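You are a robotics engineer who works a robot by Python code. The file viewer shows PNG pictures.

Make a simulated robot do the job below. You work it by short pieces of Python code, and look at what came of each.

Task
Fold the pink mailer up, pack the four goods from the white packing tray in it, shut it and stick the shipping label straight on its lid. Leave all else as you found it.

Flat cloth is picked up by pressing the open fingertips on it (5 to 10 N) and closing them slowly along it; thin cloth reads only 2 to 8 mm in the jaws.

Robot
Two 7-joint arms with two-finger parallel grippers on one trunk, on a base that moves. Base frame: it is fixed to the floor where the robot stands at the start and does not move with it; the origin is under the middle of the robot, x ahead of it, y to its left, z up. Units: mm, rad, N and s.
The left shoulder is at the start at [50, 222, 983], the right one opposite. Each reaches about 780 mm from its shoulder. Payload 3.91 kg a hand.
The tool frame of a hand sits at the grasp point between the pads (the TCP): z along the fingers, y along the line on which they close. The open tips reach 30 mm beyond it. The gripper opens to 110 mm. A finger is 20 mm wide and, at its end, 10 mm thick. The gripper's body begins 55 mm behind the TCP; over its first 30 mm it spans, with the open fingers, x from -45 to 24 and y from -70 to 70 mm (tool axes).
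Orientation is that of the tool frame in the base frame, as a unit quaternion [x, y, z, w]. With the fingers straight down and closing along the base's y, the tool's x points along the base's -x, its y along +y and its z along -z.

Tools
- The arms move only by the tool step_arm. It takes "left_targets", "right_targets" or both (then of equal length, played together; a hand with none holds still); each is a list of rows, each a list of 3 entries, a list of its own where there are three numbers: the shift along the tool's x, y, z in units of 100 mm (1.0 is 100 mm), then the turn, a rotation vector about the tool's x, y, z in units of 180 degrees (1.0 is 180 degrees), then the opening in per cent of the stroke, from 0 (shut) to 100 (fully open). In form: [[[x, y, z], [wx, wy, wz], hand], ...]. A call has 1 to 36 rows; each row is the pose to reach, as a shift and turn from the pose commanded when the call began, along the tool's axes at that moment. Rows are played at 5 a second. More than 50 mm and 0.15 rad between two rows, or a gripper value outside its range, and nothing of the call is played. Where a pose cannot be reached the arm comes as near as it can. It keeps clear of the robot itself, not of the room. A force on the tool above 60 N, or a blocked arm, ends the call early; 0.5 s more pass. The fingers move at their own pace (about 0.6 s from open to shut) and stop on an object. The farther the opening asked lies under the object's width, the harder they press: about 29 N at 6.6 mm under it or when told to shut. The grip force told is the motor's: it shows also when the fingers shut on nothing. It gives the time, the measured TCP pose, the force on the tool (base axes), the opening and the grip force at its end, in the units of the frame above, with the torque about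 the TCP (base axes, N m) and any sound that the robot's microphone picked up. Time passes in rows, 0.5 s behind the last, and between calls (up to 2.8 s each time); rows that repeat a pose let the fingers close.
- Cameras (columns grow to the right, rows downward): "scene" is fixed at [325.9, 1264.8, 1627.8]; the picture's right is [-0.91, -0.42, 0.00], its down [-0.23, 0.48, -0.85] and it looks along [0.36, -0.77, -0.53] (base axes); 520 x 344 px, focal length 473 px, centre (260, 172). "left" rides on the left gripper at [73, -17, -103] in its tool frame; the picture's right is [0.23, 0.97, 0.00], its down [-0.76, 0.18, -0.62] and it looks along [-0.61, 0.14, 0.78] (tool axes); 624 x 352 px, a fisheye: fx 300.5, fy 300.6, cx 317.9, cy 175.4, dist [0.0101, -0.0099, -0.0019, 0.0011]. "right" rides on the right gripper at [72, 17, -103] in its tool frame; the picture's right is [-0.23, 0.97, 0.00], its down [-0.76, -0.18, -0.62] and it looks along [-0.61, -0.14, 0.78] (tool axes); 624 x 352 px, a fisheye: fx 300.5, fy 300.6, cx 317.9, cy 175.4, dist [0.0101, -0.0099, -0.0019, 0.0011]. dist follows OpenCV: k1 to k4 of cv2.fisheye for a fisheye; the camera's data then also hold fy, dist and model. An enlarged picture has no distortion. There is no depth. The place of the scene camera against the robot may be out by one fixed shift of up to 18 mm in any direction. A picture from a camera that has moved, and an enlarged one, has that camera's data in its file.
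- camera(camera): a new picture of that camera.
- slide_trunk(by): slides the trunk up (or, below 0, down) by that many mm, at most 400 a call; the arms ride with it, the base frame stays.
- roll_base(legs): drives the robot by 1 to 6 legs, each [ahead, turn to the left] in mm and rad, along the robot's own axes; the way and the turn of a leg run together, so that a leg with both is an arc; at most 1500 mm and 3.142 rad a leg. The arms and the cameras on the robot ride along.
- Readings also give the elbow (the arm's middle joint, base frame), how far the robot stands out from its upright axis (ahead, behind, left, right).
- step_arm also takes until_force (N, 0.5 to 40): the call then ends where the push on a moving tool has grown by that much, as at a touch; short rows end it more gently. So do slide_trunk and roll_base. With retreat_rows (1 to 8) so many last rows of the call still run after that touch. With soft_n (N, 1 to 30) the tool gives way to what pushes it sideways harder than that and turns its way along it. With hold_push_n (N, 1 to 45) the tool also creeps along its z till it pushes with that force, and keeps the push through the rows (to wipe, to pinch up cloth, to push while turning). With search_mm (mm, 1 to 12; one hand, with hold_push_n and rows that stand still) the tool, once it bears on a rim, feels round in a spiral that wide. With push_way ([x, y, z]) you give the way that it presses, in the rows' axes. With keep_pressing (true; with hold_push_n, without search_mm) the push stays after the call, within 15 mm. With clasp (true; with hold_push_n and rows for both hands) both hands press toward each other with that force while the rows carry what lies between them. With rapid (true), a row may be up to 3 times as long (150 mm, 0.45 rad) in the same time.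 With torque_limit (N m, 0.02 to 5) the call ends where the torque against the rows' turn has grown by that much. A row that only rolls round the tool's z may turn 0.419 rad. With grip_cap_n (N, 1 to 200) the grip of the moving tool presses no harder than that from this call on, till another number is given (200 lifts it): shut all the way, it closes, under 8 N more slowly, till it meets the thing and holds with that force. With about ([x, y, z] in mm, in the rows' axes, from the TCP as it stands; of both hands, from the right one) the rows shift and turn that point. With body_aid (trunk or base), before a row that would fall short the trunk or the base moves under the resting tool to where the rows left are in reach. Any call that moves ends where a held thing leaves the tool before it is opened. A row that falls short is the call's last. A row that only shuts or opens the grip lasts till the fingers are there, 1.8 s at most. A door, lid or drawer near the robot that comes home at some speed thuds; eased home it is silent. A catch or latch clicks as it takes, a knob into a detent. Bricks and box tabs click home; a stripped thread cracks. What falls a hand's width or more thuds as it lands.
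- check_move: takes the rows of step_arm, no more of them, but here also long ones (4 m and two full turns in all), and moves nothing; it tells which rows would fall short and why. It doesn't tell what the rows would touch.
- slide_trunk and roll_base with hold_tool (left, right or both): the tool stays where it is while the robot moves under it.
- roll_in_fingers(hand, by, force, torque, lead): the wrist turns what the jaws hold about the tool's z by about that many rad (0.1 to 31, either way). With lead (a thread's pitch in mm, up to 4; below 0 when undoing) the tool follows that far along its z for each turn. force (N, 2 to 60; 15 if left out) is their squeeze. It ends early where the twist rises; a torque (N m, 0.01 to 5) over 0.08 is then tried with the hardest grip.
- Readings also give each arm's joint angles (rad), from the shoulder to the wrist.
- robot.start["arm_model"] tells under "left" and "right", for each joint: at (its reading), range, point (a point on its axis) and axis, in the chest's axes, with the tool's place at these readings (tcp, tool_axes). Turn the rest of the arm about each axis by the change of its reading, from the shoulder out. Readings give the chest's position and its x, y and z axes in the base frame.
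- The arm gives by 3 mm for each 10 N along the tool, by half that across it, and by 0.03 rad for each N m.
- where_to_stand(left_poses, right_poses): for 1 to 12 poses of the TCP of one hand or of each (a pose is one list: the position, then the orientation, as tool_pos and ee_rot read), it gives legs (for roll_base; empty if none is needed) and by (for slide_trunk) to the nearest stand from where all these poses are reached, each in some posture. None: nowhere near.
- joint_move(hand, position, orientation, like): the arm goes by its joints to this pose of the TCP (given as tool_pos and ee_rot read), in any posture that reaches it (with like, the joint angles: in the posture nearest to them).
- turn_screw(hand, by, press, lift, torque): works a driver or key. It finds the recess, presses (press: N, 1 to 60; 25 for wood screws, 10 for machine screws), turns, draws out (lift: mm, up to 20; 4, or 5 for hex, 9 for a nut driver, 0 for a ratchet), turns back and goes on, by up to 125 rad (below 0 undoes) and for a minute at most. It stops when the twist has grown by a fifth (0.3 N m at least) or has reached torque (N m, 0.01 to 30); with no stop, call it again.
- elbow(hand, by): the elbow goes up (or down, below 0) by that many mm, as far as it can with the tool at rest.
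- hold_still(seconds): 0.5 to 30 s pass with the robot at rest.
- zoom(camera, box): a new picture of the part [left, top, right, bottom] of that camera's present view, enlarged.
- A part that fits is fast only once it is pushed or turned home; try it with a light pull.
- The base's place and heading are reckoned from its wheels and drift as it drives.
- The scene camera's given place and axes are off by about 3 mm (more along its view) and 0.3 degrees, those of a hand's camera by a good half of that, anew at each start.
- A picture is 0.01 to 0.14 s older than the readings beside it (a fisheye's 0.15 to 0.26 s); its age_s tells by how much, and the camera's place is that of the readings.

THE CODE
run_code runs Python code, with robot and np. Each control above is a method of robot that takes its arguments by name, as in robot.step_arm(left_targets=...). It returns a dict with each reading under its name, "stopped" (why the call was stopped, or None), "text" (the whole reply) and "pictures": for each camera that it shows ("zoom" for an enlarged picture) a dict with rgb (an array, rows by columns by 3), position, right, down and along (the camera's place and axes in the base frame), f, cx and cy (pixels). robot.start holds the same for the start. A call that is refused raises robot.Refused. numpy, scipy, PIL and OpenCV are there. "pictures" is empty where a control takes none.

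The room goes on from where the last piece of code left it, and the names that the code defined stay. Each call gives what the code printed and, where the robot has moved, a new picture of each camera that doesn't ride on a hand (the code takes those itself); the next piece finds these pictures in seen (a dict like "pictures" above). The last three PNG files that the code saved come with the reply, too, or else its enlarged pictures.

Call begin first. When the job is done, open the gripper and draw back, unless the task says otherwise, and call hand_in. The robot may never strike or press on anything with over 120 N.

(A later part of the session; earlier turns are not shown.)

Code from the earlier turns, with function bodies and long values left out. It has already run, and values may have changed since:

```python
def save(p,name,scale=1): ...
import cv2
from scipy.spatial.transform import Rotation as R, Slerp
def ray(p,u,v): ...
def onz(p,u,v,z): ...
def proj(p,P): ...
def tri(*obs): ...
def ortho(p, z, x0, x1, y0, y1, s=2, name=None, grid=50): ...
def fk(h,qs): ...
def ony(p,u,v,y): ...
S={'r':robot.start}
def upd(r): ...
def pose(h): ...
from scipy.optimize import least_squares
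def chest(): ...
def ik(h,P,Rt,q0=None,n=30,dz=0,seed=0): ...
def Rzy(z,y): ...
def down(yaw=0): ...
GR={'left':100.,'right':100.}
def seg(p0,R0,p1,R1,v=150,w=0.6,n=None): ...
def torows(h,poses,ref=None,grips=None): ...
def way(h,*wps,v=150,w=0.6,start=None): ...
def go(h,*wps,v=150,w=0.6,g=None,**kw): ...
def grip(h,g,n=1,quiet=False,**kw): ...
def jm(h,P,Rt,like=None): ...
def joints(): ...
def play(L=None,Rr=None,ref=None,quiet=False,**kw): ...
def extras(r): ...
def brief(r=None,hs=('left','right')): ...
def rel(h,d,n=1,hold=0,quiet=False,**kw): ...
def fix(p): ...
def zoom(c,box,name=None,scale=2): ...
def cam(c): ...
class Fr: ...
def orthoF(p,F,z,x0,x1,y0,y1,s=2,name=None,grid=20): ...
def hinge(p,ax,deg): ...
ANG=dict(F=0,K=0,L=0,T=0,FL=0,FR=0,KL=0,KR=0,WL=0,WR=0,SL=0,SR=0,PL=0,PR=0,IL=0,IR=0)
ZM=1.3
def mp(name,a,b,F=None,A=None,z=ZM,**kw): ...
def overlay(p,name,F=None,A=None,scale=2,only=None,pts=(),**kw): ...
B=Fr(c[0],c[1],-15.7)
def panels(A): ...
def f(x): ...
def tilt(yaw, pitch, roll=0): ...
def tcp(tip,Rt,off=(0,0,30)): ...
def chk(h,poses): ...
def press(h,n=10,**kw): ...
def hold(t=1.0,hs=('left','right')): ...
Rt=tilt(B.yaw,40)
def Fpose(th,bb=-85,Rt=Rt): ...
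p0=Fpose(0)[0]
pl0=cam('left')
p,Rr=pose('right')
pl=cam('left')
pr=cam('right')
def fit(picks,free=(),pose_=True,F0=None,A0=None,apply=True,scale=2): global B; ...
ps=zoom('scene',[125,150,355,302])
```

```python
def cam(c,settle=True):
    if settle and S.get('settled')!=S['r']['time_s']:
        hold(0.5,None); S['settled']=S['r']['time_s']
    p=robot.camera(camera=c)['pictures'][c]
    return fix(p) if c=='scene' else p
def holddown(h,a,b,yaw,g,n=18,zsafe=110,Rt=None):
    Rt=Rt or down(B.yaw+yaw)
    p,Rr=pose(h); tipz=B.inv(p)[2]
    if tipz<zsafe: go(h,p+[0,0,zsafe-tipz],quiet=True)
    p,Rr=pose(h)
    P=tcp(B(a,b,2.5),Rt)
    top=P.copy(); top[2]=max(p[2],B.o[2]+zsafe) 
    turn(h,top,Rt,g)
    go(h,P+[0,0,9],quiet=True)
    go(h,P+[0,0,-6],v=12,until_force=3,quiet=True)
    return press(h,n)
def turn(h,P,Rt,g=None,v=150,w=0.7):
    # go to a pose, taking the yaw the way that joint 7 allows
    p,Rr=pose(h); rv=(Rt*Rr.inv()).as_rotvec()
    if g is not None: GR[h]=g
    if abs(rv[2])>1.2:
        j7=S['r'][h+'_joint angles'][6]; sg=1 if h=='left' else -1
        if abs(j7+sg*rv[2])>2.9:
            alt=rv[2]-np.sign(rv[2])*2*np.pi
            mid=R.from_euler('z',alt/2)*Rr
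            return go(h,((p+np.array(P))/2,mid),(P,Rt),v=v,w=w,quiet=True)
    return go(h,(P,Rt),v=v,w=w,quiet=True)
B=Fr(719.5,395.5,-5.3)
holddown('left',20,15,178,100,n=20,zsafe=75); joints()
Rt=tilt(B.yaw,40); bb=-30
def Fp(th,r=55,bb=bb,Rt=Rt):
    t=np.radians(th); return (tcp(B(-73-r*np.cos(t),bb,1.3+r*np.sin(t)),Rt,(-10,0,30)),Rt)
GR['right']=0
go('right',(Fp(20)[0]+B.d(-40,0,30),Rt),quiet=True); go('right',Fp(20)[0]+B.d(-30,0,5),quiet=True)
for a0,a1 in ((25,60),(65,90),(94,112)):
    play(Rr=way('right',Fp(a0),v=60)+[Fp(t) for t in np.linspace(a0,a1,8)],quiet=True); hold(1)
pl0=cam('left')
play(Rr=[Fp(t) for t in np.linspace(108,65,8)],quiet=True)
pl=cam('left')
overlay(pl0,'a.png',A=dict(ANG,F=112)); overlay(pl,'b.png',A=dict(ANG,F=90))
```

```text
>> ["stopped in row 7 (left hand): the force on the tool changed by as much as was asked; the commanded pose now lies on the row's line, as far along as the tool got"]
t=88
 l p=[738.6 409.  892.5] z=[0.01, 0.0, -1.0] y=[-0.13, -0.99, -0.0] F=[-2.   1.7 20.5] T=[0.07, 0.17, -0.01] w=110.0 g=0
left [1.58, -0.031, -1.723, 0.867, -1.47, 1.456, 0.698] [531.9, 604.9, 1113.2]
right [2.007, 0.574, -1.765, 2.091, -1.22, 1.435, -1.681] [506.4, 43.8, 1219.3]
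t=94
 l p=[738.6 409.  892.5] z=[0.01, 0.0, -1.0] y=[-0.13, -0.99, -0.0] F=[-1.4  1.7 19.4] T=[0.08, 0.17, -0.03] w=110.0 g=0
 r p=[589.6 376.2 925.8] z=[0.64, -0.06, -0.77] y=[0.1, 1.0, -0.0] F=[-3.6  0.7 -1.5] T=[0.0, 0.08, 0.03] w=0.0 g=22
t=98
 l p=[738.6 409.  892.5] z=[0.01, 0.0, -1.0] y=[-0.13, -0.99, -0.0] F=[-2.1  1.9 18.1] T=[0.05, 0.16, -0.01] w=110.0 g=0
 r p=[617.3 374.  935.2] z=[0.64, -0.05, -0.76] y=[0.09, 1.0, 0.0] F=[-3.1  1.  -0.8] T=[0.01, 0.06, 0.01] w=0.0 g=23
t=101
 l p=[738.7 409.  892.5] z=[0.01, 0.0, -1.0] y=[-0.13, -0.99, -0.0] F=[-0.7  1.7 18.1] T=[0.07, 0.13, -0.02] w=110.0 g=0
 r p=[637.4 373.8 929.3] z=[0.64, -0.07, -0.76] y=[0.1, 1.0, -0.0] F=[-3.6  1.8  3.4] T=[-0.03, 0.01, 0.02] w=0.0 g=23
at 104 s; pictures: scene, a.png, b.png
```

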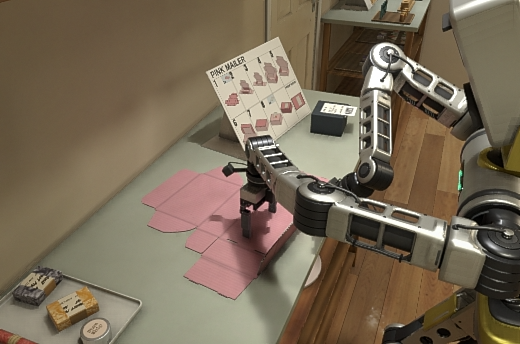

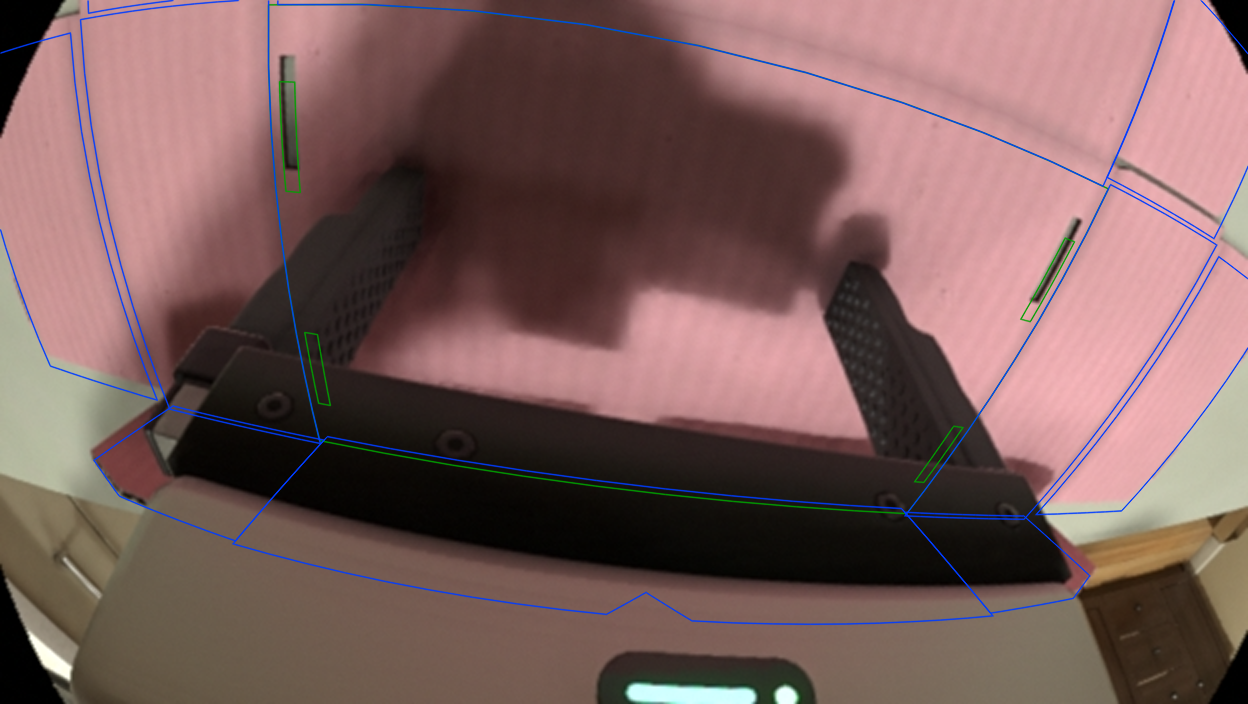

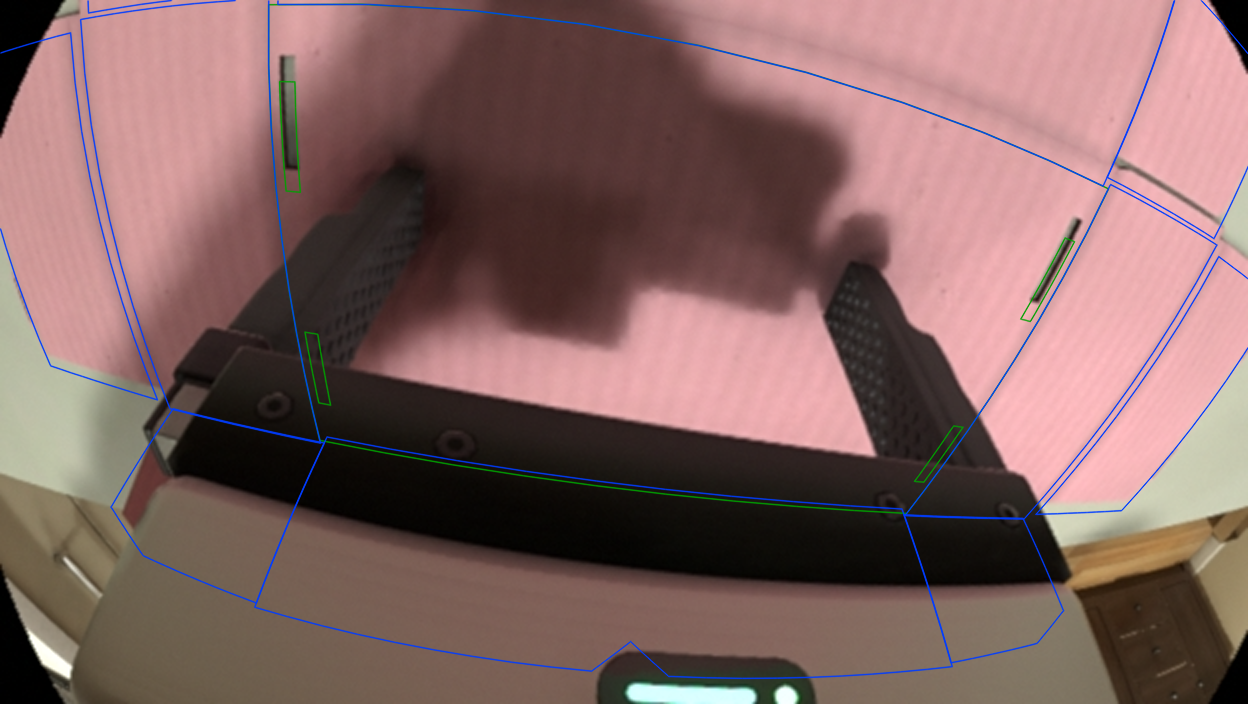

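```python
go('right',pose('right')[0]+[-30,0,30],quiet=True)
go('right',([560,130,1030],down(3.6)),g=100,quiet=True)
rel('left',[0,0,20],quiet=True)
CAL={'left':[],'right':[]}
def calshot(h,a,b,z,yaw,pitch=0):
    turn(h,B(a,b,z),tilt(B.yaw+yaw,pitch),100,v=200,w=0.72); p=cam(h); CAL[h].append((p,pose(h))); return p
for a,b,z,yw,pt in [(0,0,130,178,0),(-20,0,180,178,0),(0,80,130,135,0),(0,40,150,90,0),(0,60,130,45,0),(20,0,130,0,0),(30,0,190,0,-15),(30,90,130,0,0)]:
    calshot('left',a,b,z,yw,pt)
go('left',([600,700,1050],down(3.6)),quiet=True)
for a,b,z,yw,pt in [(20,0,130,0,0),(30,0,190,0,-15),(30,-90,130,0,0),(0,-60,130,-45,0),(0,-40,150,-90,0),(0,-80,130,-135,0),(0,0,130,-178,0),(-20,0,180,-178,0)]:
    calshot('right',a,b,z,yw,pt)
def findslots(p,F=None):
    F=F or B; out={}
    for key,(a,b) in dict(LN=(-38.5,108.2),LF=(38.5,108.2),RN=(-38.5,-108.2),RF=(38.5,-108.2)).items():
        s=4; im=orthoF(p,F,2.0,a-30,a+30,b-16,b+16,s=s,grid=0).astype(float)
        rat=(im[...,0]-im[...,1])/(im[...,0]+im[...,1]+1); med=np.median(rat); br=im.sum(2)
        if med<0.1: continue
        m=((rat<med*0.55)).astype(np.uint8)
        n,lab,st,ce=cv2.connectedComponentsWithStats(m)
        for i in range(1,n):
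            x,y,w,h_,ar=st[i]
            if 24*s<h_<33*s and 1.5*s<w<9*s and x>0 and y>0 and x+w<m.shape[1] and y+h_<m.shape[0]:
                P=F(a+30-(y+h_/2-.5)/s,b+16-ce[i][0]/s,2.0); out[key]=(proj(p,P),F.inv(P)[:2],h_/s,w/s)
    return out
for h in CAL:
    for p,_ in CAL[h]: print(h,{k:(v[1].round(1).tolist(),v[2],v[3]) for k,v in findslots(p).items()})
overlay(CAL['right'][4][0],'a.png',A=dict(ANG,F=90))
```

```text
>> ['left hand out of reach, approached as far as the arm can: row 1 (row 1: joint 2 at its end (1 is at the shoulder); short by 4.0 mm and 0.017 rad)']
left {'RF': ([44.9, -109.2], np.float64(30.0), np.float64(4.25))}
left {'LN': ([-33.7, 107.9], np.float64(27.75), np.float64(3.5)), 'RN': ([-32.9, -109.0], np.float64(29.5), np.float64(4.5)), 'RF': ([45.0, -108.8], np.float64(30.25), np.float64(4.5))}
left {'LN': ([-32.1, 106.7], np.float64(29.5), np.float64(4.75)), 'LF': ([45.1, 107.2], np.float64(29.0), np.float64(3.75))}
left {'LN': ([-35.1, 106.0], np.float64(30.0), np.float64(4.25)), 'LF': ([42.6, 106.5], np.float64(26.5), np.float64(4.0))}
left {'LN': ([-39.6, 105.8], np.float64(30.0), np.float64(4.5))}
left {'LN': ([-38.5, 106.9], np.float64(28.75), np.float64(3.75)), 'LF': ([39.4, 107.1], np.float64(27.5), np.float64(3.5)), 'RF': ([39.9, -108.5], np.float64(29.5), np.float64(4.5))}
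left {'LN': ([-37.7, 107.6], np.float64(28.75), np.float64(3.5)), 'LF': ([39.8, 107.9], np.float64(26.75), np.float64(4.0))}
left {'LF': ([38.6, 110.5], np.float64(29.0), np.float64(5.25)), 'RF': ([40.5, -105.1], np.float64(28.25), np.float64(3.25))}
right {'LF': ([44.3, 108.9], np.float64(29.25), np.float64(4.0)), 'RN': ([-33.4, -112.0], np.float64(27.5), np.float64(3.25)), 'RF': ([44.9, -111.6], np.float64(29.5), np.float64(3.5))}
right {'LN': ([-34.4, 110.9], np.float64(30.0), np.float64(4.25)), 'RN': ([-33.8, -110.3], np.float64(28.25), np.float64(3.5)), 'RF': ([45.5, -110.2], np.float64(28.75), np.float64(4.25))}
right {'LF': ([42.6, 109.0], np.float64(27.5), np.float64(3.0)), 'RF': ([43.3, -110.7], np.float64(29.25), np.float64(3.5))}
right {'RN': ([-36.9, -109.9], np.float64(29.0), np.float64(4.0)), 'RF': ([43.0, -109.5], np.float64(28.25), np.float64(3.5))}
right {'RF': ([42.1, -109.8], np.float64(29.0), np.float64(3.75))}
right {'RN': ([-37.1, -109.0], np.float64(30.0), np.float64(4.25)), 'RF': ([41.5, -108.7], np.float64(28.25), np.float64(2.5))}
right {'LN': ([-38.8, 113.8], np.float64(29.75), np.float64(4.5)), 'LF': ([40.9, 114.0], np.float64(30.0), np.float64(3.75))}
right {'LN': ([-36.9, 112.9], np.float64(29.5), np.float64(4.25)), 'LF': ([42.5, 113.1], np.float64(28.75), np.float64(3.75)), 'RN': ([-36.4, -107.8], np.float64(27.0), np.float64(2.75))}
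at 142 s; pictures: scene, a.png
```

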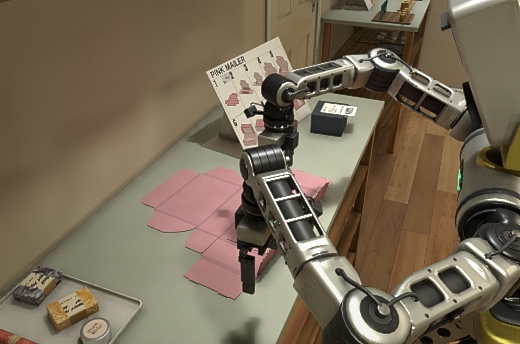

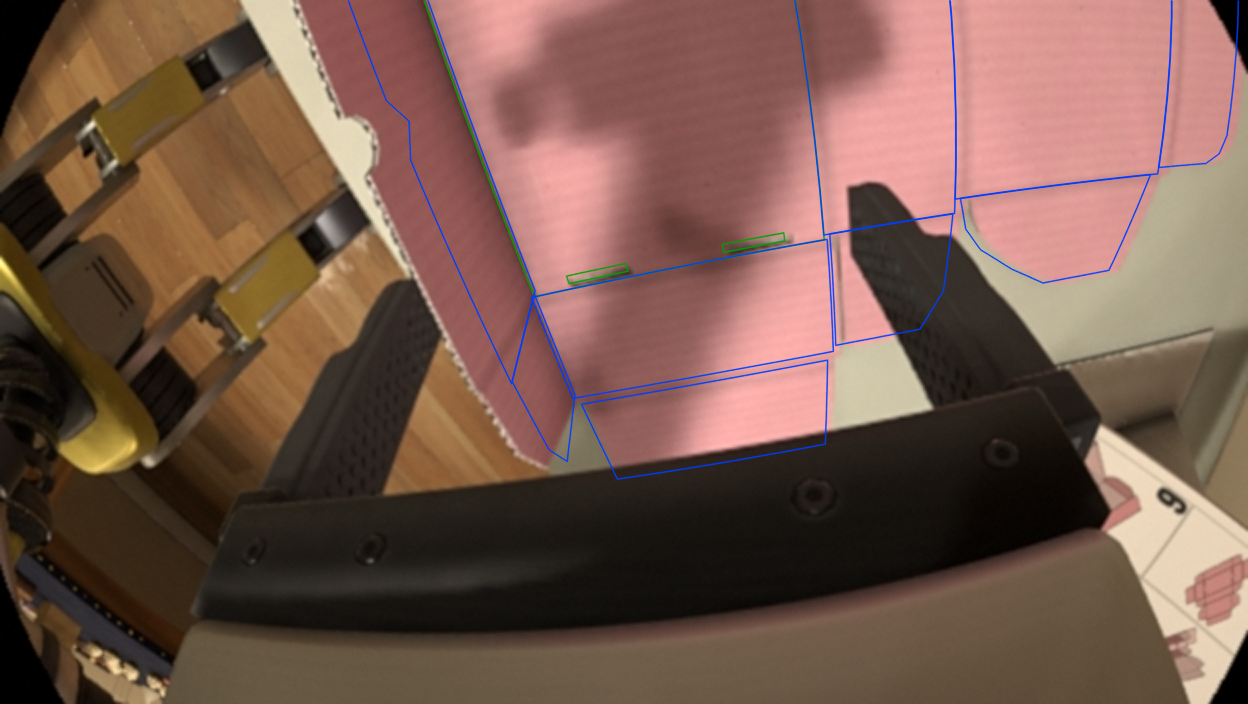

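```python
CX={'left':np.zeros(6),'right':np.zeros(6)}
def corr(p,Rr,x):
    p=dict(p); dR=Rr*R.from_rotvec(x[3:]/100)*Rr.inv()
    p['position']=np.array(p['position'])+Rr.apply(x[:3])
    for k in ('right','down','along'): p[k]=dR.apply(p[k])
    return p
obs=[(h,p,ps_[1],k,v[0]) for h in CAL for p,ps_ in CAL[h] for k,v in findslots(p).items()]
def f(x):
    F=Fr(*x[:3]); e=[]
    for h,p,Rr,k,uv in obs:
        W=F((-1 if k[1]=='N' else 1)*x[3],(1 if k[0]=='L' else -1)*x[4],2.0)
        o,d=ray(corr(p,Rr,x[5:11] if h=='left' else x[11:17]),*uv); e.append(np.cross(W-o,d))
    e.append(x[5:]*np.array([.4,.4,.4,2.5,2.5,2.5]*2))
    return np.concatenate(e)
x0=np.r_[B.o[:2],B.yaw,38.5,108.2,np.zeros(12)]
print('before',np.sqrt((f(x0)[:-12]**2).sum()/len(obs)))
s=least_squares(f,x0); print(s.x.round(2).tolist(),np.sqrt((s.fun[:-12]**2).sum()/len(obs)))
CX['left']=s.x[5:11]; CX['right']=s.x[11:17]; B=Fr(*s.x[:3])
def settle():
    if S.get('settled')!=S['r']['time_s']:
        hold(0.5,None); S['settled']=S['r']['time_s']
def cam(c):
    settle(); p=robot.camera(camera=c)['pictures'][c]
    return fix(p) if c=='scene' else corr(p,pose(c)[1],CX[c])
def zoom(c,box,name=None,scale=2):
    settle(); p=robot.zoom(camera=c,box=[int(round(b)) for b in box])['pictures']['zoom']
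    if name: save(p,name,scale if c=='scene' else scale*0.8)
    return fix(p) if c=='scene' else corr(p,pose(c)[1],CX[c])
def locate(*pics,apply=True):
    global B
    o=[]
    for p in pics: o+=[(p,v[0]*2,'B',(-1 if k[1]=='N' else 1)*38.7,(1 if k[0]=='L' else -1)*108.5) for k,v in findslots(p).items()]
    print(len(o),'slots')
    if len(o)>=2: return fit(o,apply=apply)
p=corr(CAL['right'][4][0],CAL['right'][4][1][1],CX['right'])
fit([(p,(345,117),'F',-143.5,11),(p,(368,180),'F',-143.5,-11)],['F'],pose_=False)
overlay(p,'a.png')
```

```text
before 4.510158347616066
[723.17, 395.65, -5.27, 39.3, 109.32, -2.01, -0.06, -3.2, 0.05, -0.03, 0.11, 0.32, 1.26, 2.14, -0.16, 0.01, 0.37] 1.1292103505106428
Fr(723.2,395.7,-5.27) {'F': np.float64(75.1)} res [0.7 1.5]
at 142 s; pictures: a.png
```

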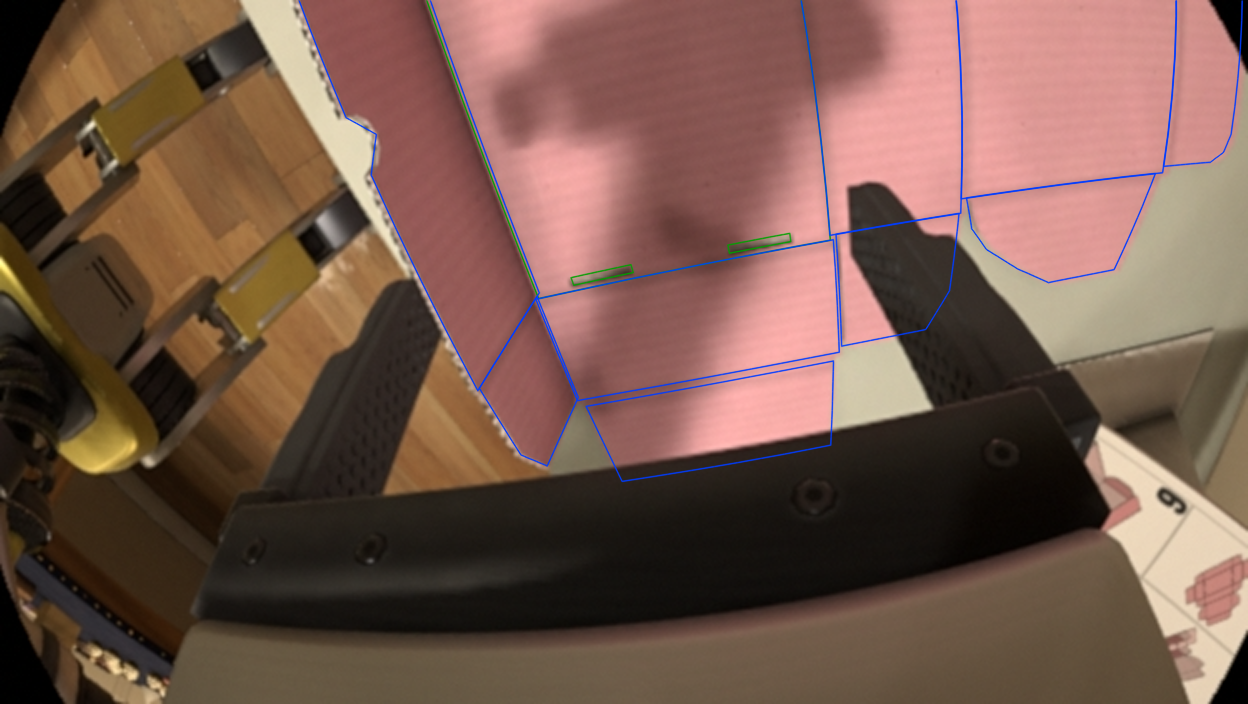

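```python
turn('right',[560,120,1050],down(-90),100); turn('right',[520,0,1060],down(3.6),100)
def Rgrasp(F,roll=-90,pitch=15): return tilt(F.yaw,pitch,roll)
Rg=Rgrasp(B); print(Rg.as_matrix().round(2).tolist())
Pg=mp('F',-73-50,0)
turn('left',Pg+Rg.apply([0,0,-90]),Rg,40); joints()
go('left',Pg,v=80); 
grip('left',0,n=2,grip_cap_n=25)
overlay(cam('left'),'a.png')
```

```text
[[-0.09, -0.96, 0.26], [-1.0, 0.09, -0.02], [-0.0, -0.26, -0.97]]
left [1.796, 0.255, -1.576, 1.78, -1.602, 1.534, -0.197] [514.3, 691.7, 1178.6]
right [1.679, 1.592, -1.166, 2.058, -1.318, 2.021, -2.604] [293.6, -126.4, 1125.4]
t=153
 l p=[638.7 401.7 907.7] z=[0.25, -0.02, -0.97] y=[-0.96, 0.09, -0.26] F=[0.1 0.7 0.5] T=[0.02, 0.02, 0.0] w=43.9 g=0
 r p=[ 518.3    2.2 1061.7] z=[0.0, -0.0, -1.0] y=[-0.05, 1.0, -0.0] F=[ 0.3 -0.2  0. ] T=[0.03, 0.02, 0.03] w=110.2 g=0
t=155
 l p=[638.6 401.9 907.7] z=[0.26, -0.02, -0.97] y=[-0.96, 0.09, -0.26] F=[-0.1 -0.8  0.2] T=[-0.07, 0.01, 0.02] w=2.6 g=29
 r p=[ 518.3    2.3 1061.7] z=[0.0, -0.0, -1.0] y=[-0.05, 1.0, -0.0] F=[ 0.  -0.1  1.1] T=[-0.02, -0.02, -0.01] w=110.2 g=0
at 156 s; pictures: scene, a.png
```

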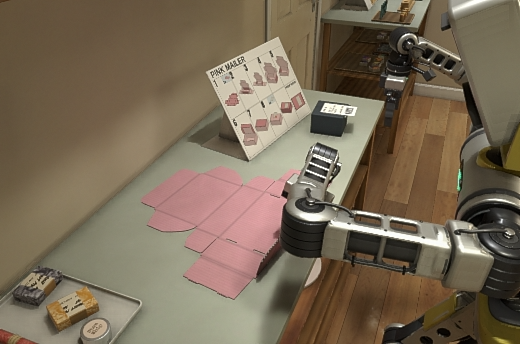

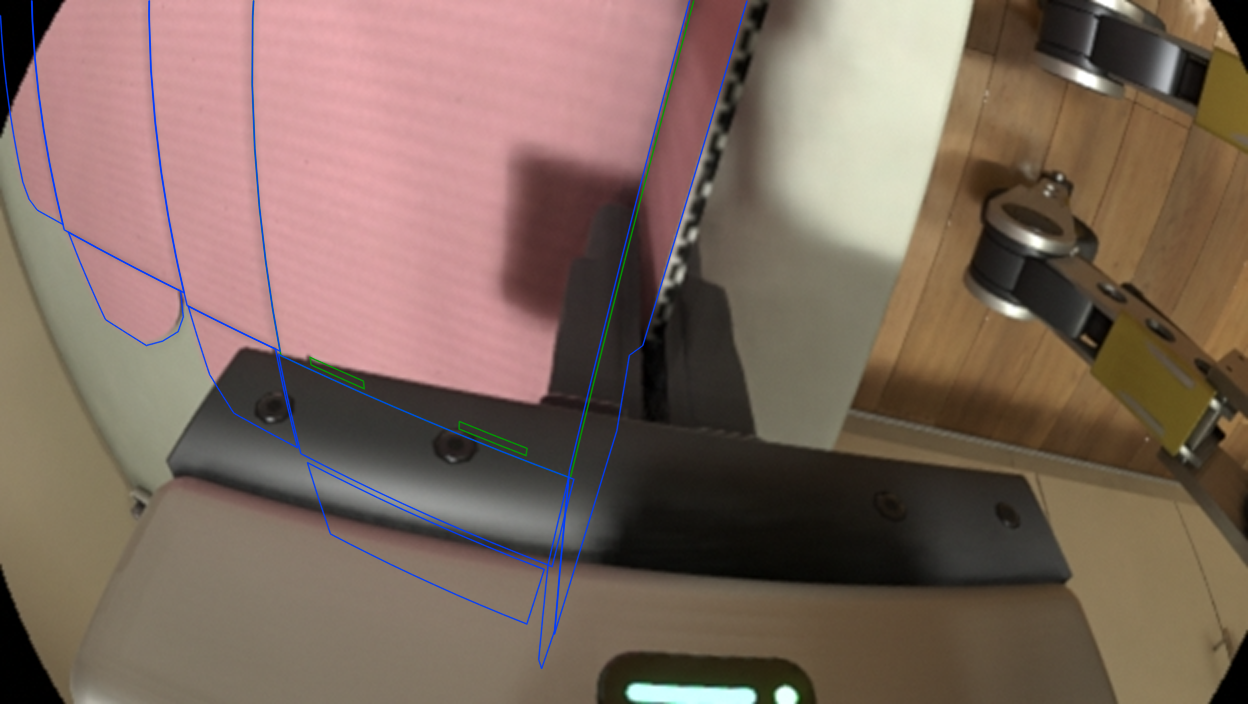

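```python
def carry(h,frames,lift=1.0,v=70,w=0.35,F0=None):
    global B
    F0=F0 or B; p,Rr=pose(h); pl_=F0.inv(p); Rl=F0.R.inv()*Rr; out=[]; Fa=F0
    for Fb in frames:
        n=int(np.ceil(max((np.linalg.norm(Fb.o-Fa.o)+np.linalg.norm(pl_[:2])*np.radians(abs(Fb.yaw-Fa.yaw)))/(v/5),np.radians(abs(Fb.yaw-Fa.yaw))/(w/5),1)))
        for k in range(1,n+1):
            o=Fa.o+(Fb.o-Fa.o)*k/n; F=Fr(o[0],o[1],Fa.yaw+(Fb.yaw-Fa.yaw)*k/n,o[2])
            out.append((F(pl_)+[0,0,lift],F.R*Rl))
        Fa=Fb
    out.append((out[-1][0]-[0,0,lift],out[-1][1]))
    r=play(**{('L' if h=='left' else 'Rr'):out})
    if not r['stopped']: B=Fr(Fa.o[0],Fa.o[1],Fa.yaw)
    return r
carry('left',[Fr(690,470,-5.3),Fr(670,480,-40),Fr(670,450,-86.4)])
pl=cam('left'); overlay(pl,'a.png'); overlay(cam('right'),'b.png'); joints()
```

```text
t=161
 l p=[662.1 532.9 908. ] z=[0.02, -0.26, -0.97] y=[-0.06, 0.96, -0.26] F=[-0.2  0.8  0.3] T=[-0.02, 0.03, 0.06] w=2.6 g=29
 r p=[ 518.3    2.3 1061.9] z=[0.0, -0.0, -1.0] y=[-0.05, 1.0, -0.0] F=[0.4 0.3 0.1] T=[0.01, -0.01, -0.01] w=110.2 g=0
left [1.581, 0.658, -1.662, 1.644, -1.415, 1.267, -2.194] [472.6, 797.7, 1114.1]
right [1.676, 1.593, -1.166, 2.059, -1.319, 2.018, -2.606] [292.8, -125.8, 1122.6]
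at 162 s; pictures: scene, a.png, b.png
```

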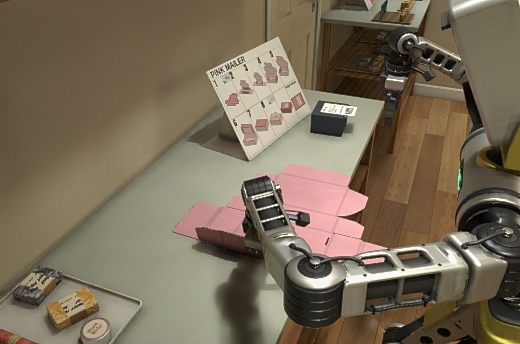

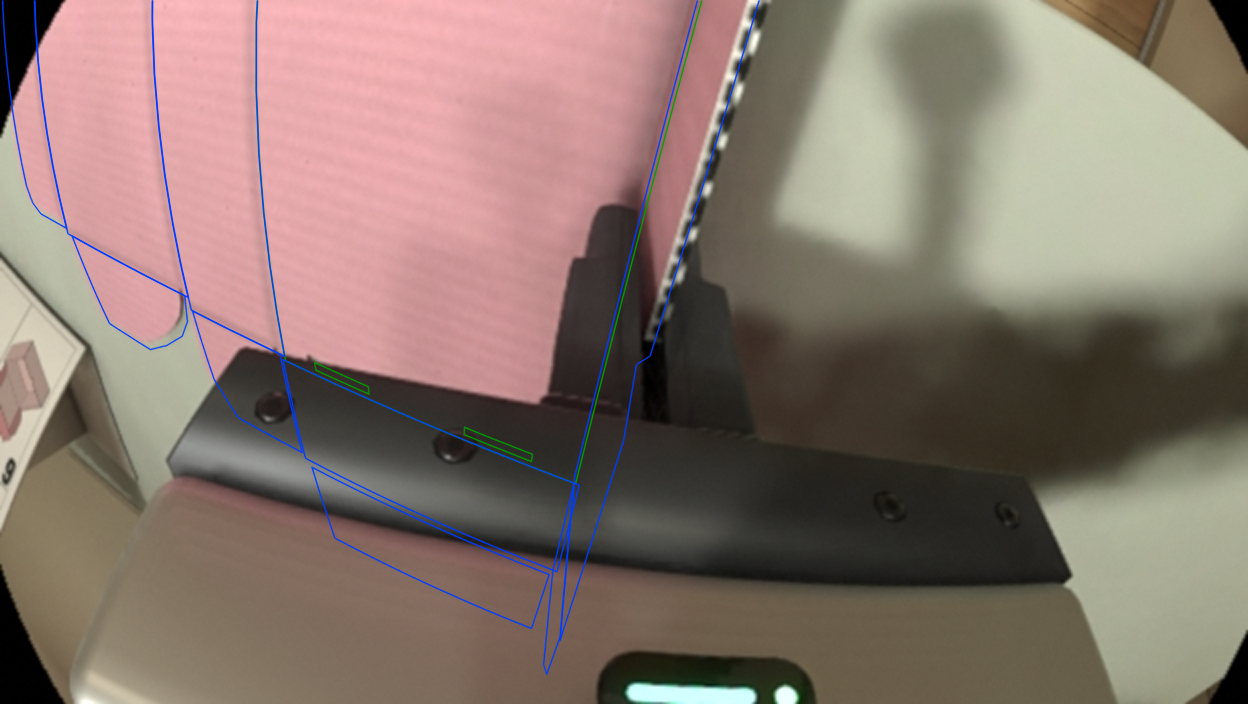

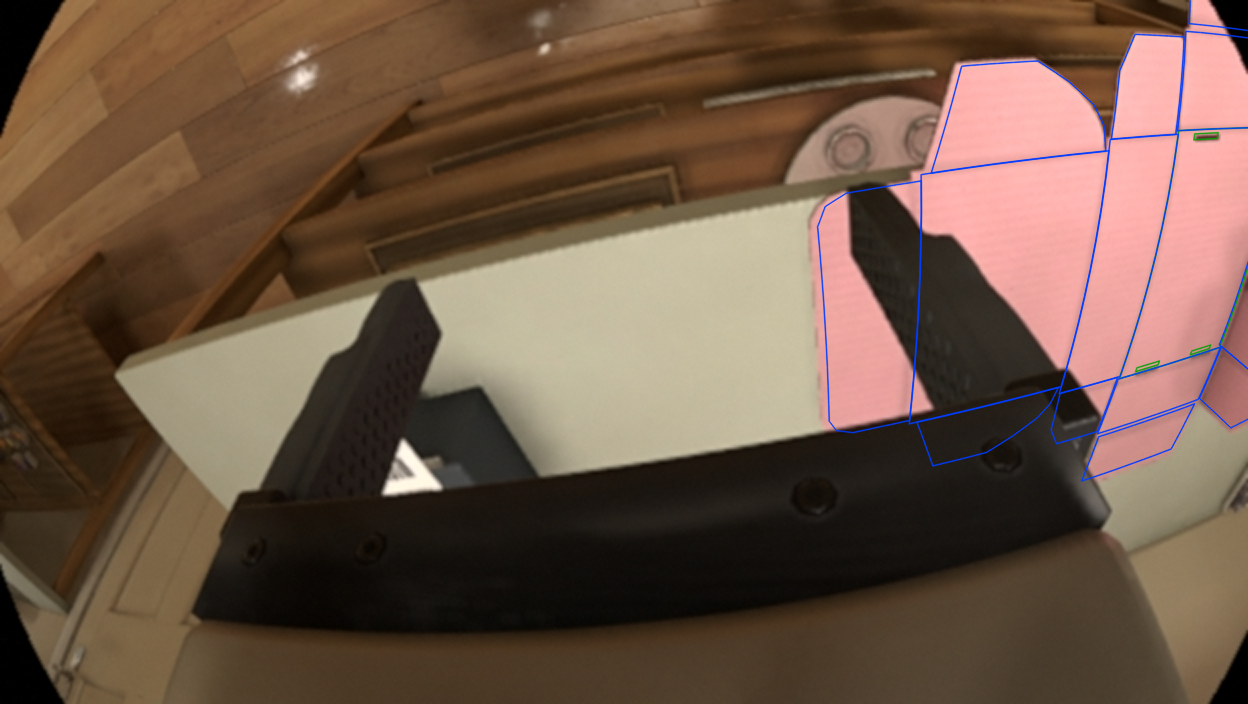

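```python
grip('left',40,quiet=True)
p,Rr=pose('left'); go('left',p+Rr.apply([0,0,-75]),quiet=True)
go('left',(B(-20,0,130),down(60)),g=100,quiet=True); go('left',(B(-20,0,130),down(170)),quiet=True); go('left',(B(-20,0,130),down(B.yaw)),quiet=True); joints()
pl=cam('left'); locate(pl)
holddown('left',-15,0,0,100,n=20)
go('right',(B(300,0,130),down(3.6)),quiet=True)
pr=cam('right'); orthoF(pr,B,2.5,130,380,-130,130,s=4,name='a.png',grid=10)
overlay(cam('left'),'b.png'); joints()
```

```text
left [2.11, 0.216, -2.138, 1.45, -0.965, 1.262, 2.545] [486.4, 681.2, 1254.8]
right [1.676, 1.595, -1.168, 2.059, -1.319, 2.016, -2.606] [294.5, -122.7, 1124.3]
1 slots
  >> ["stopped in row 6 (left hand): the force on the tool changed by as much as was asked; the commanded pose now lies on the row's line, as far along as the tool got"]
t=178
 l p=[671.1 463.7 893.7] z=[-0.0, 0.0, -1.0] y=[1.0, 0.06, -0.0] F=[-3.6  3.3 19.7] T=[0.06, 0.22, -0.02] w=110.1 g=0
left [1.927, 0.155, -2.227, 1.435, -1.08, 1.075, 2.595] [512.0, 665.7, 1210.0]
right [1.518, 0.894, -1.306, 1.621, -1.593, 1.801, -2.416] [479.4, -31.6, 1113.4]
at 181 s; pictures: scene, a.png, b.png
```

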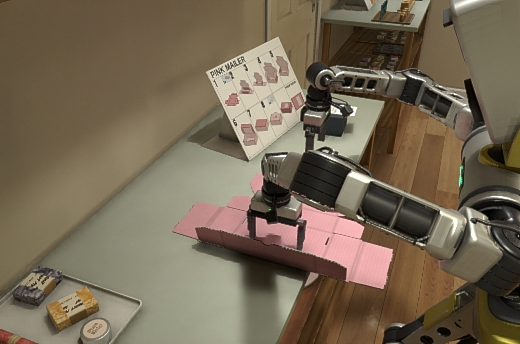

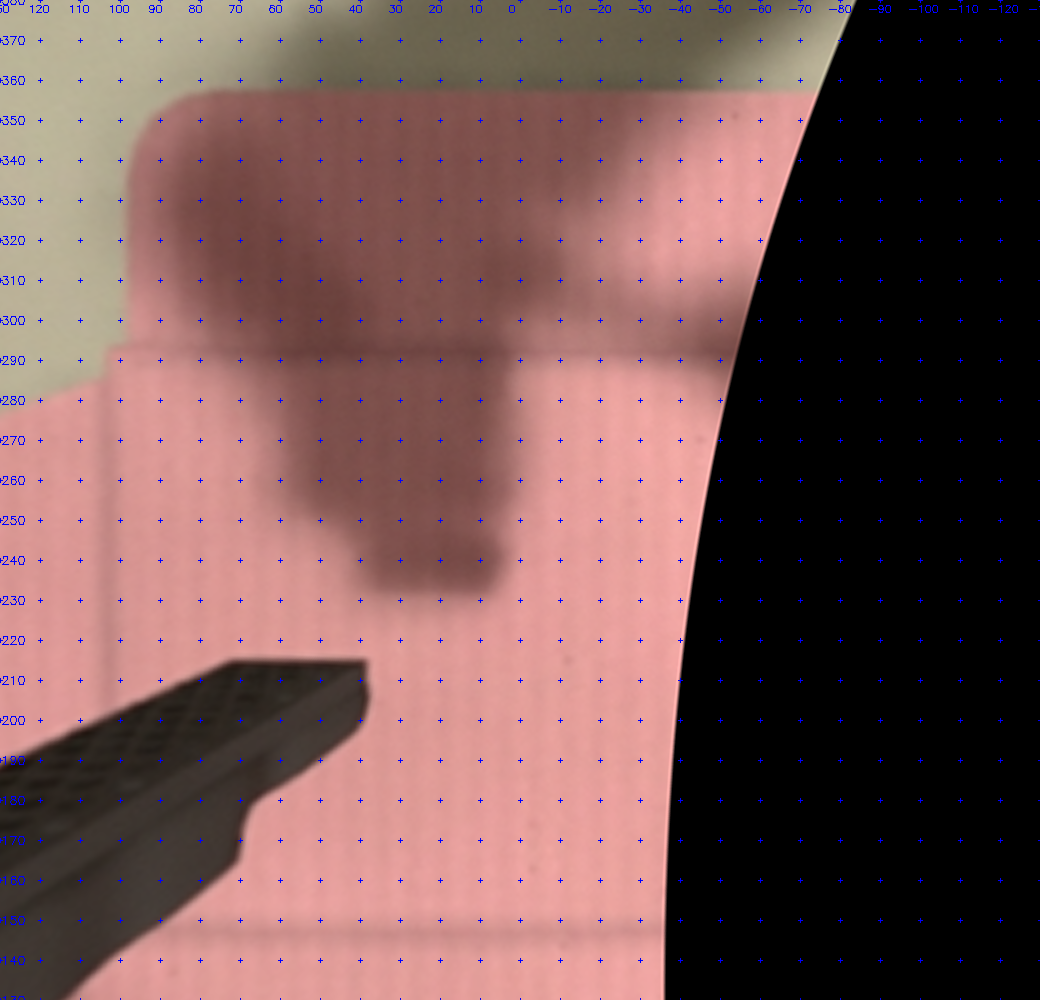

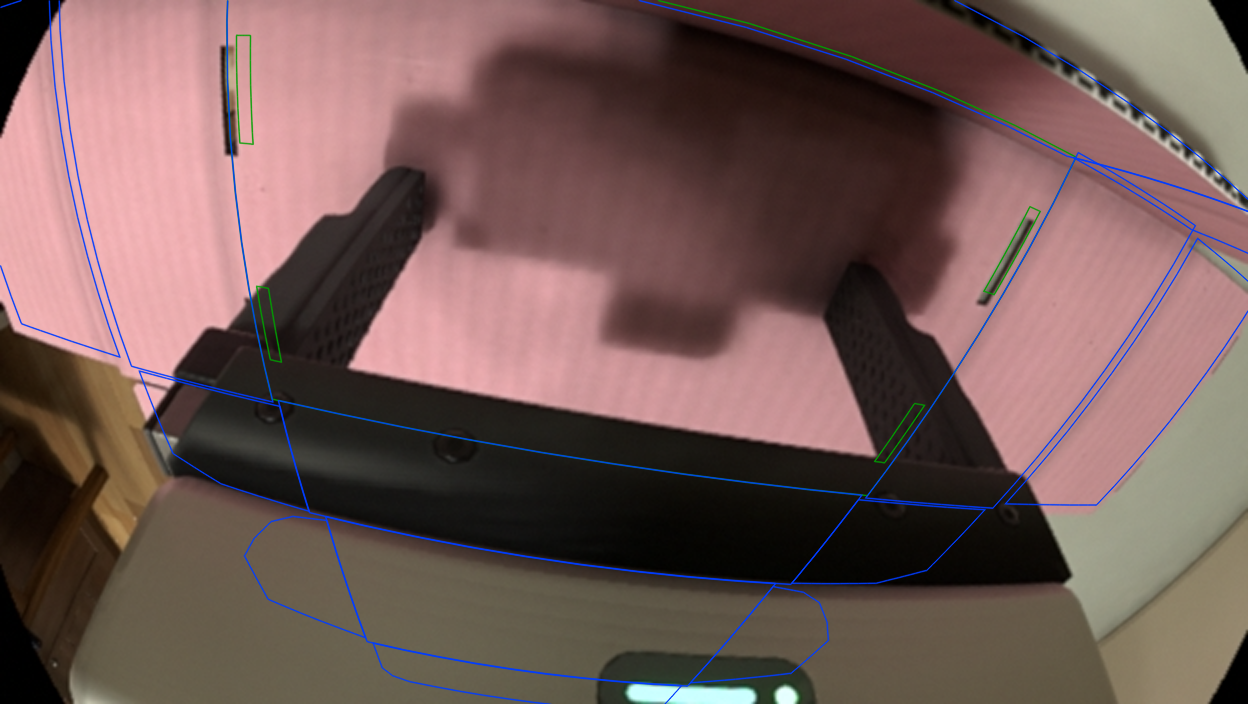

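```python
HB=73.8; WB=115.; KT=144.5; LT=289.3; TE=354.5; EB=112.2; WG=104.2; S1=186.5; S2=192.; IE=263.
def panels(A):
    P={}
    I=np.eye(4); hb=HB; wb=WB
    P['B']=(I,[(-hb,-wb),(-hb,wb),(hb,wb),(hb,-wb)])
    TF=hinge([-hb,0,ZM],[0,1,0],A['F']); TK=hinge([hb,0,ZM],[0,-1,0],A['K'])
    TL=TK@hinge([KT,0,ZM],[0,-1,0],A['L']); TT=TL@hinge([LT,0,ZM],[0,-1,0],A['T'])
    P['F']=(TF,[(-hb,-EB),(-145,-EB),(-145,-11),(-134.5,0),(-145,11),(-145,EB),(-hb,EB)])
    P['K']=(TK,[(hb,-EB),(KT,-EB),(KT,EB),(hb,EB)])
    P['L']=(TL,[(KT,-WG),(LT,-WG),(LT,WG),(KT,WG)])
    P['T']=(TT,[(LT,-100),(336,-100),(349,-94),(TE,-82),(TE,82),(349,94),(336,100),(LT,100)])
    for s,n in ((1,'L'),(-1,'R')):
        ax=[s,0,0]; m=lambda l:[(a,s*b) for a,b in l]
        P['F'+n]=(TF@hinge([0,s*EB,ZM],ax,A['F'+n]),m([(-76.5,EB),(-76.5,182.5),(-127.5,182.5),(-140.5,159),(-143.5,EB)]))
        P['K'+n]=(TK@hinge([0,s*EB,ZM],ax,A['K'+n]),m([(76.5,EB),(76.5,182.5),(127.5,182.5),(140.5,159),(143.5,EB)]))
        P['W'+n]=(TL@hinge([0,s*WG,ZM],ax,A['W'+n]),m([(147.5,WG),(151.5,122),(162,136.5),(184,152.5),(208,166.3),(261,166.3),(282,WG)]))
        TS=hinge([0,s*wb,ZM],ax,A['S'+n]); TP=TS@hinge([0,s*S1,ZM],ax,A['P'+n]); TI=TP@hinge([0,s*S2,ZM],ax,A['I'+n])
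        P['S'+n]=(TS,m([(-75.3,wb),(-75.3,S1),(75.3,S1),(75.3,wb)]))
        P['I'+n]=(TI,m([(-71.7,S2),(-68.7,IE),(68.7,IE),(71.7,S2)]))
        for k,sa in enumerate((1,-1)): P['slot%s%d'%(n,k)]=(I,m([(sa*24.3,107),(sa*24.3,111.6),(sa*54.3,111.6),(sa*54.3,107)]))
    return P
def locate(*pics,apply=True):
    o=[]
    for p in pics: o+=[(p,v[0]*2,'B',(-1 if k[1]=='N' else 1)*39.3,(1 if k[0]=='L' else -1)*109.3) for k,v in findslots(p).items()]
    print(len(o),'slots')
    if len(o)>=2: return fit(o,apply=apply)
c=B(3,-2,0); B=Fr(c[0],c[1],B.yaw)
Rv=down(B.yaw)
turn('right',B(TE+20,0,90),Rv,0)
go('right',B(TE+20,0,38),quiet=True)
go('right',B(TE+18,0,24),v=10,until_force=2.5); hold(0.6,('right',))
p,_=pose('right'); print(B.inv(p))
rel('right',[0,0,0.6],quiet=True); hold(0.6,('right',))
rel('right',B.d(-14,0,0),n=10,until_force=3); print(B.inv(pose('right')[0])); hold(0.6,('right',))
save(cam('right'),'a.png',2); joints()
```

```text
>> ["stopped in row 6 (right hand): the force on the tool changed by as much as was asked; the commanded pose now lies on the row's line, as far along as the tool got"]
t=187
 l p=[671.2 463.5 893.7] z=[-0.0, 0.0, -1.0] y=[1.0, 0.06, -0.0] F=[-2.   3.2 17.7] T=[0.07, 0.28, -0.04] w=110.1 g=0
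 r p=[692.4  75.3 890.3] z=[-0.0, 0.0, -1.0] y=[1.0, 0.06, 0.0] F=[-0.3 -0.1  0.9] T=[-0.03, 0.02, 0.02] w=0.0 g=23
t=187
 r p=[692.3  75.5 890.3] z=[-0.0, 0.0, -1.0] y=[1.0, 0.06, 0.0] F=[ 0.9 -1.2  0.2] T=[-0.05, 0.03, -0.01] w=0.0 g=23
[372.2   0.7  29.8]
t=188
 r p=[692.   75.  890.4] z=[-0.0, 0.0, -1.0] y=[1.0, 0.06, 0.0] F=[-0.4  0.3  0.1] T=[0.02, -0.01, 0.0] w=0.0 g=22
  >> ["stopped in row 10 (right hand): the force on the tool changed by as much as was asked; the commanded pose now lies on the row's line, as far along as the tool got"]
t=191
 r p=[690.4  82.9 890.9] z=[0.0, 0.0, -1.0] y=[1.0, 0.06, 0.0] F=[-0.5 -2.2  0.3] T=[-0.07, -0.03, 0.0] w=0.0 g=22
[364.7  -0.7  30.4]
t=191
 r p=[690.4  82.8 890.9] z=[0.0, 0.0, -1.0] y=[1.0, 0.06, 0.0] F=[ 0.8 -2.   0.6] T=[-0.04, -0.02, 0.02] w=0.0 g=23
left [1.927, 0.155, -2.227, 1.435, -1.08, 1.075, 2.595] [512.0, 665.7, 1210.0]
right [1.293, 1.035, -1.312, 1.581, -1.712, 1.59, -1.042] [440.1, -62.0, 1078.2]
at 192 s; pictures: scene, a.png
```

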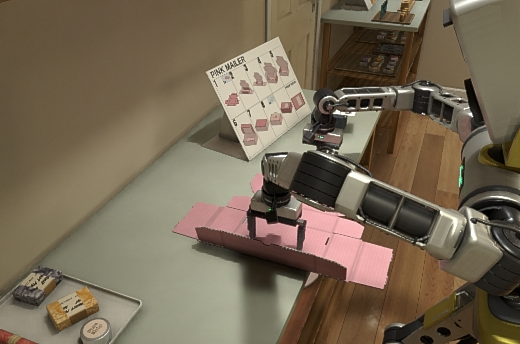

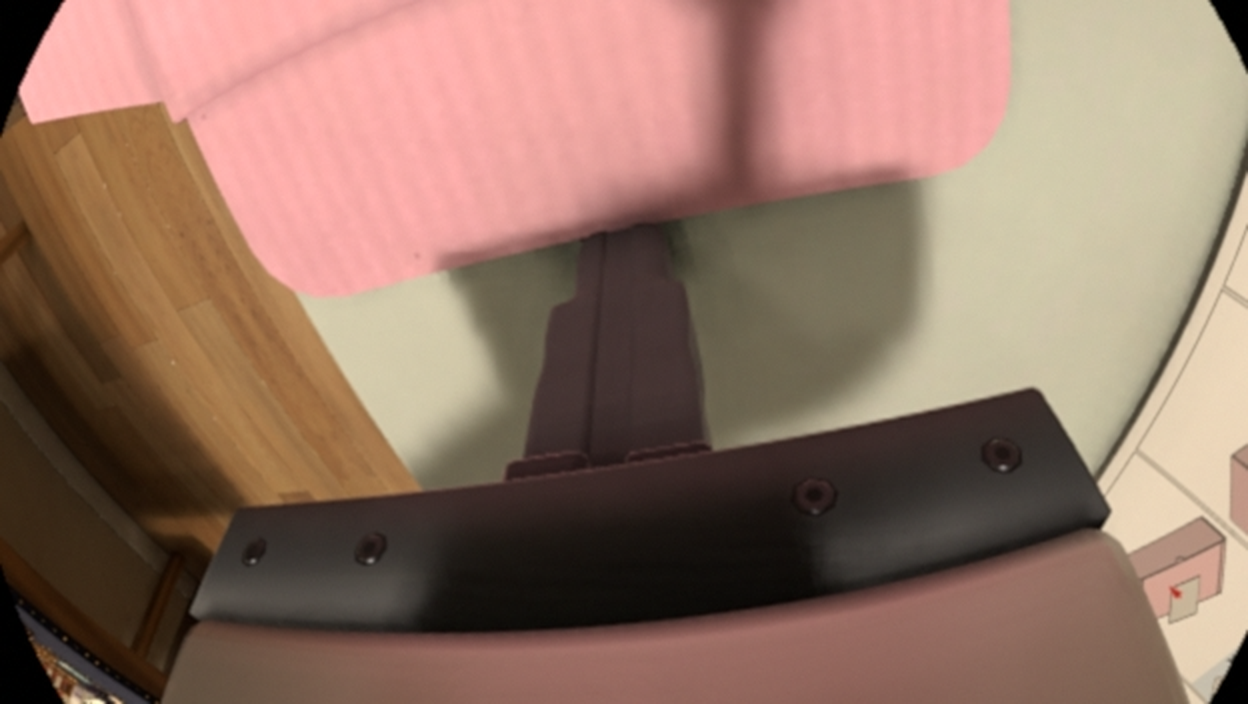

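```python
p,Rr=pose('right')
play(Rr=seg(p,Rr,p+[0,0,30]+B.d(-2,0,0),Rr,n=15),hold_push_n=3,push_way=[1,0,0])
print(B.inv(pose('right')[0]))
save(cam('right'),'a.png',2); zoom('scene',[240,120,380,213],'b.png')
```

```text
t=195
 l p=[671.3 463.4 893.7] z=[-0.0, 0.0, -1.0] y=[1.0, 0.06, -0.0] F=[-2.1  3.  19.4] T=[0.06, 0.24, -0.03] w=110.1 g=0
 r p=[690.3 100.3 920.5] z=[-0.0, 0.0, -1.0] y=[1.0, 0.06, 0.0] F=[ 0.8 -1.5  0.2] T=[0.0, 0.01, -0.04] w=0.0 g=23
[347.3   0.3  60. ]
at 196 s; pictures: scene, a.png, b.png
```

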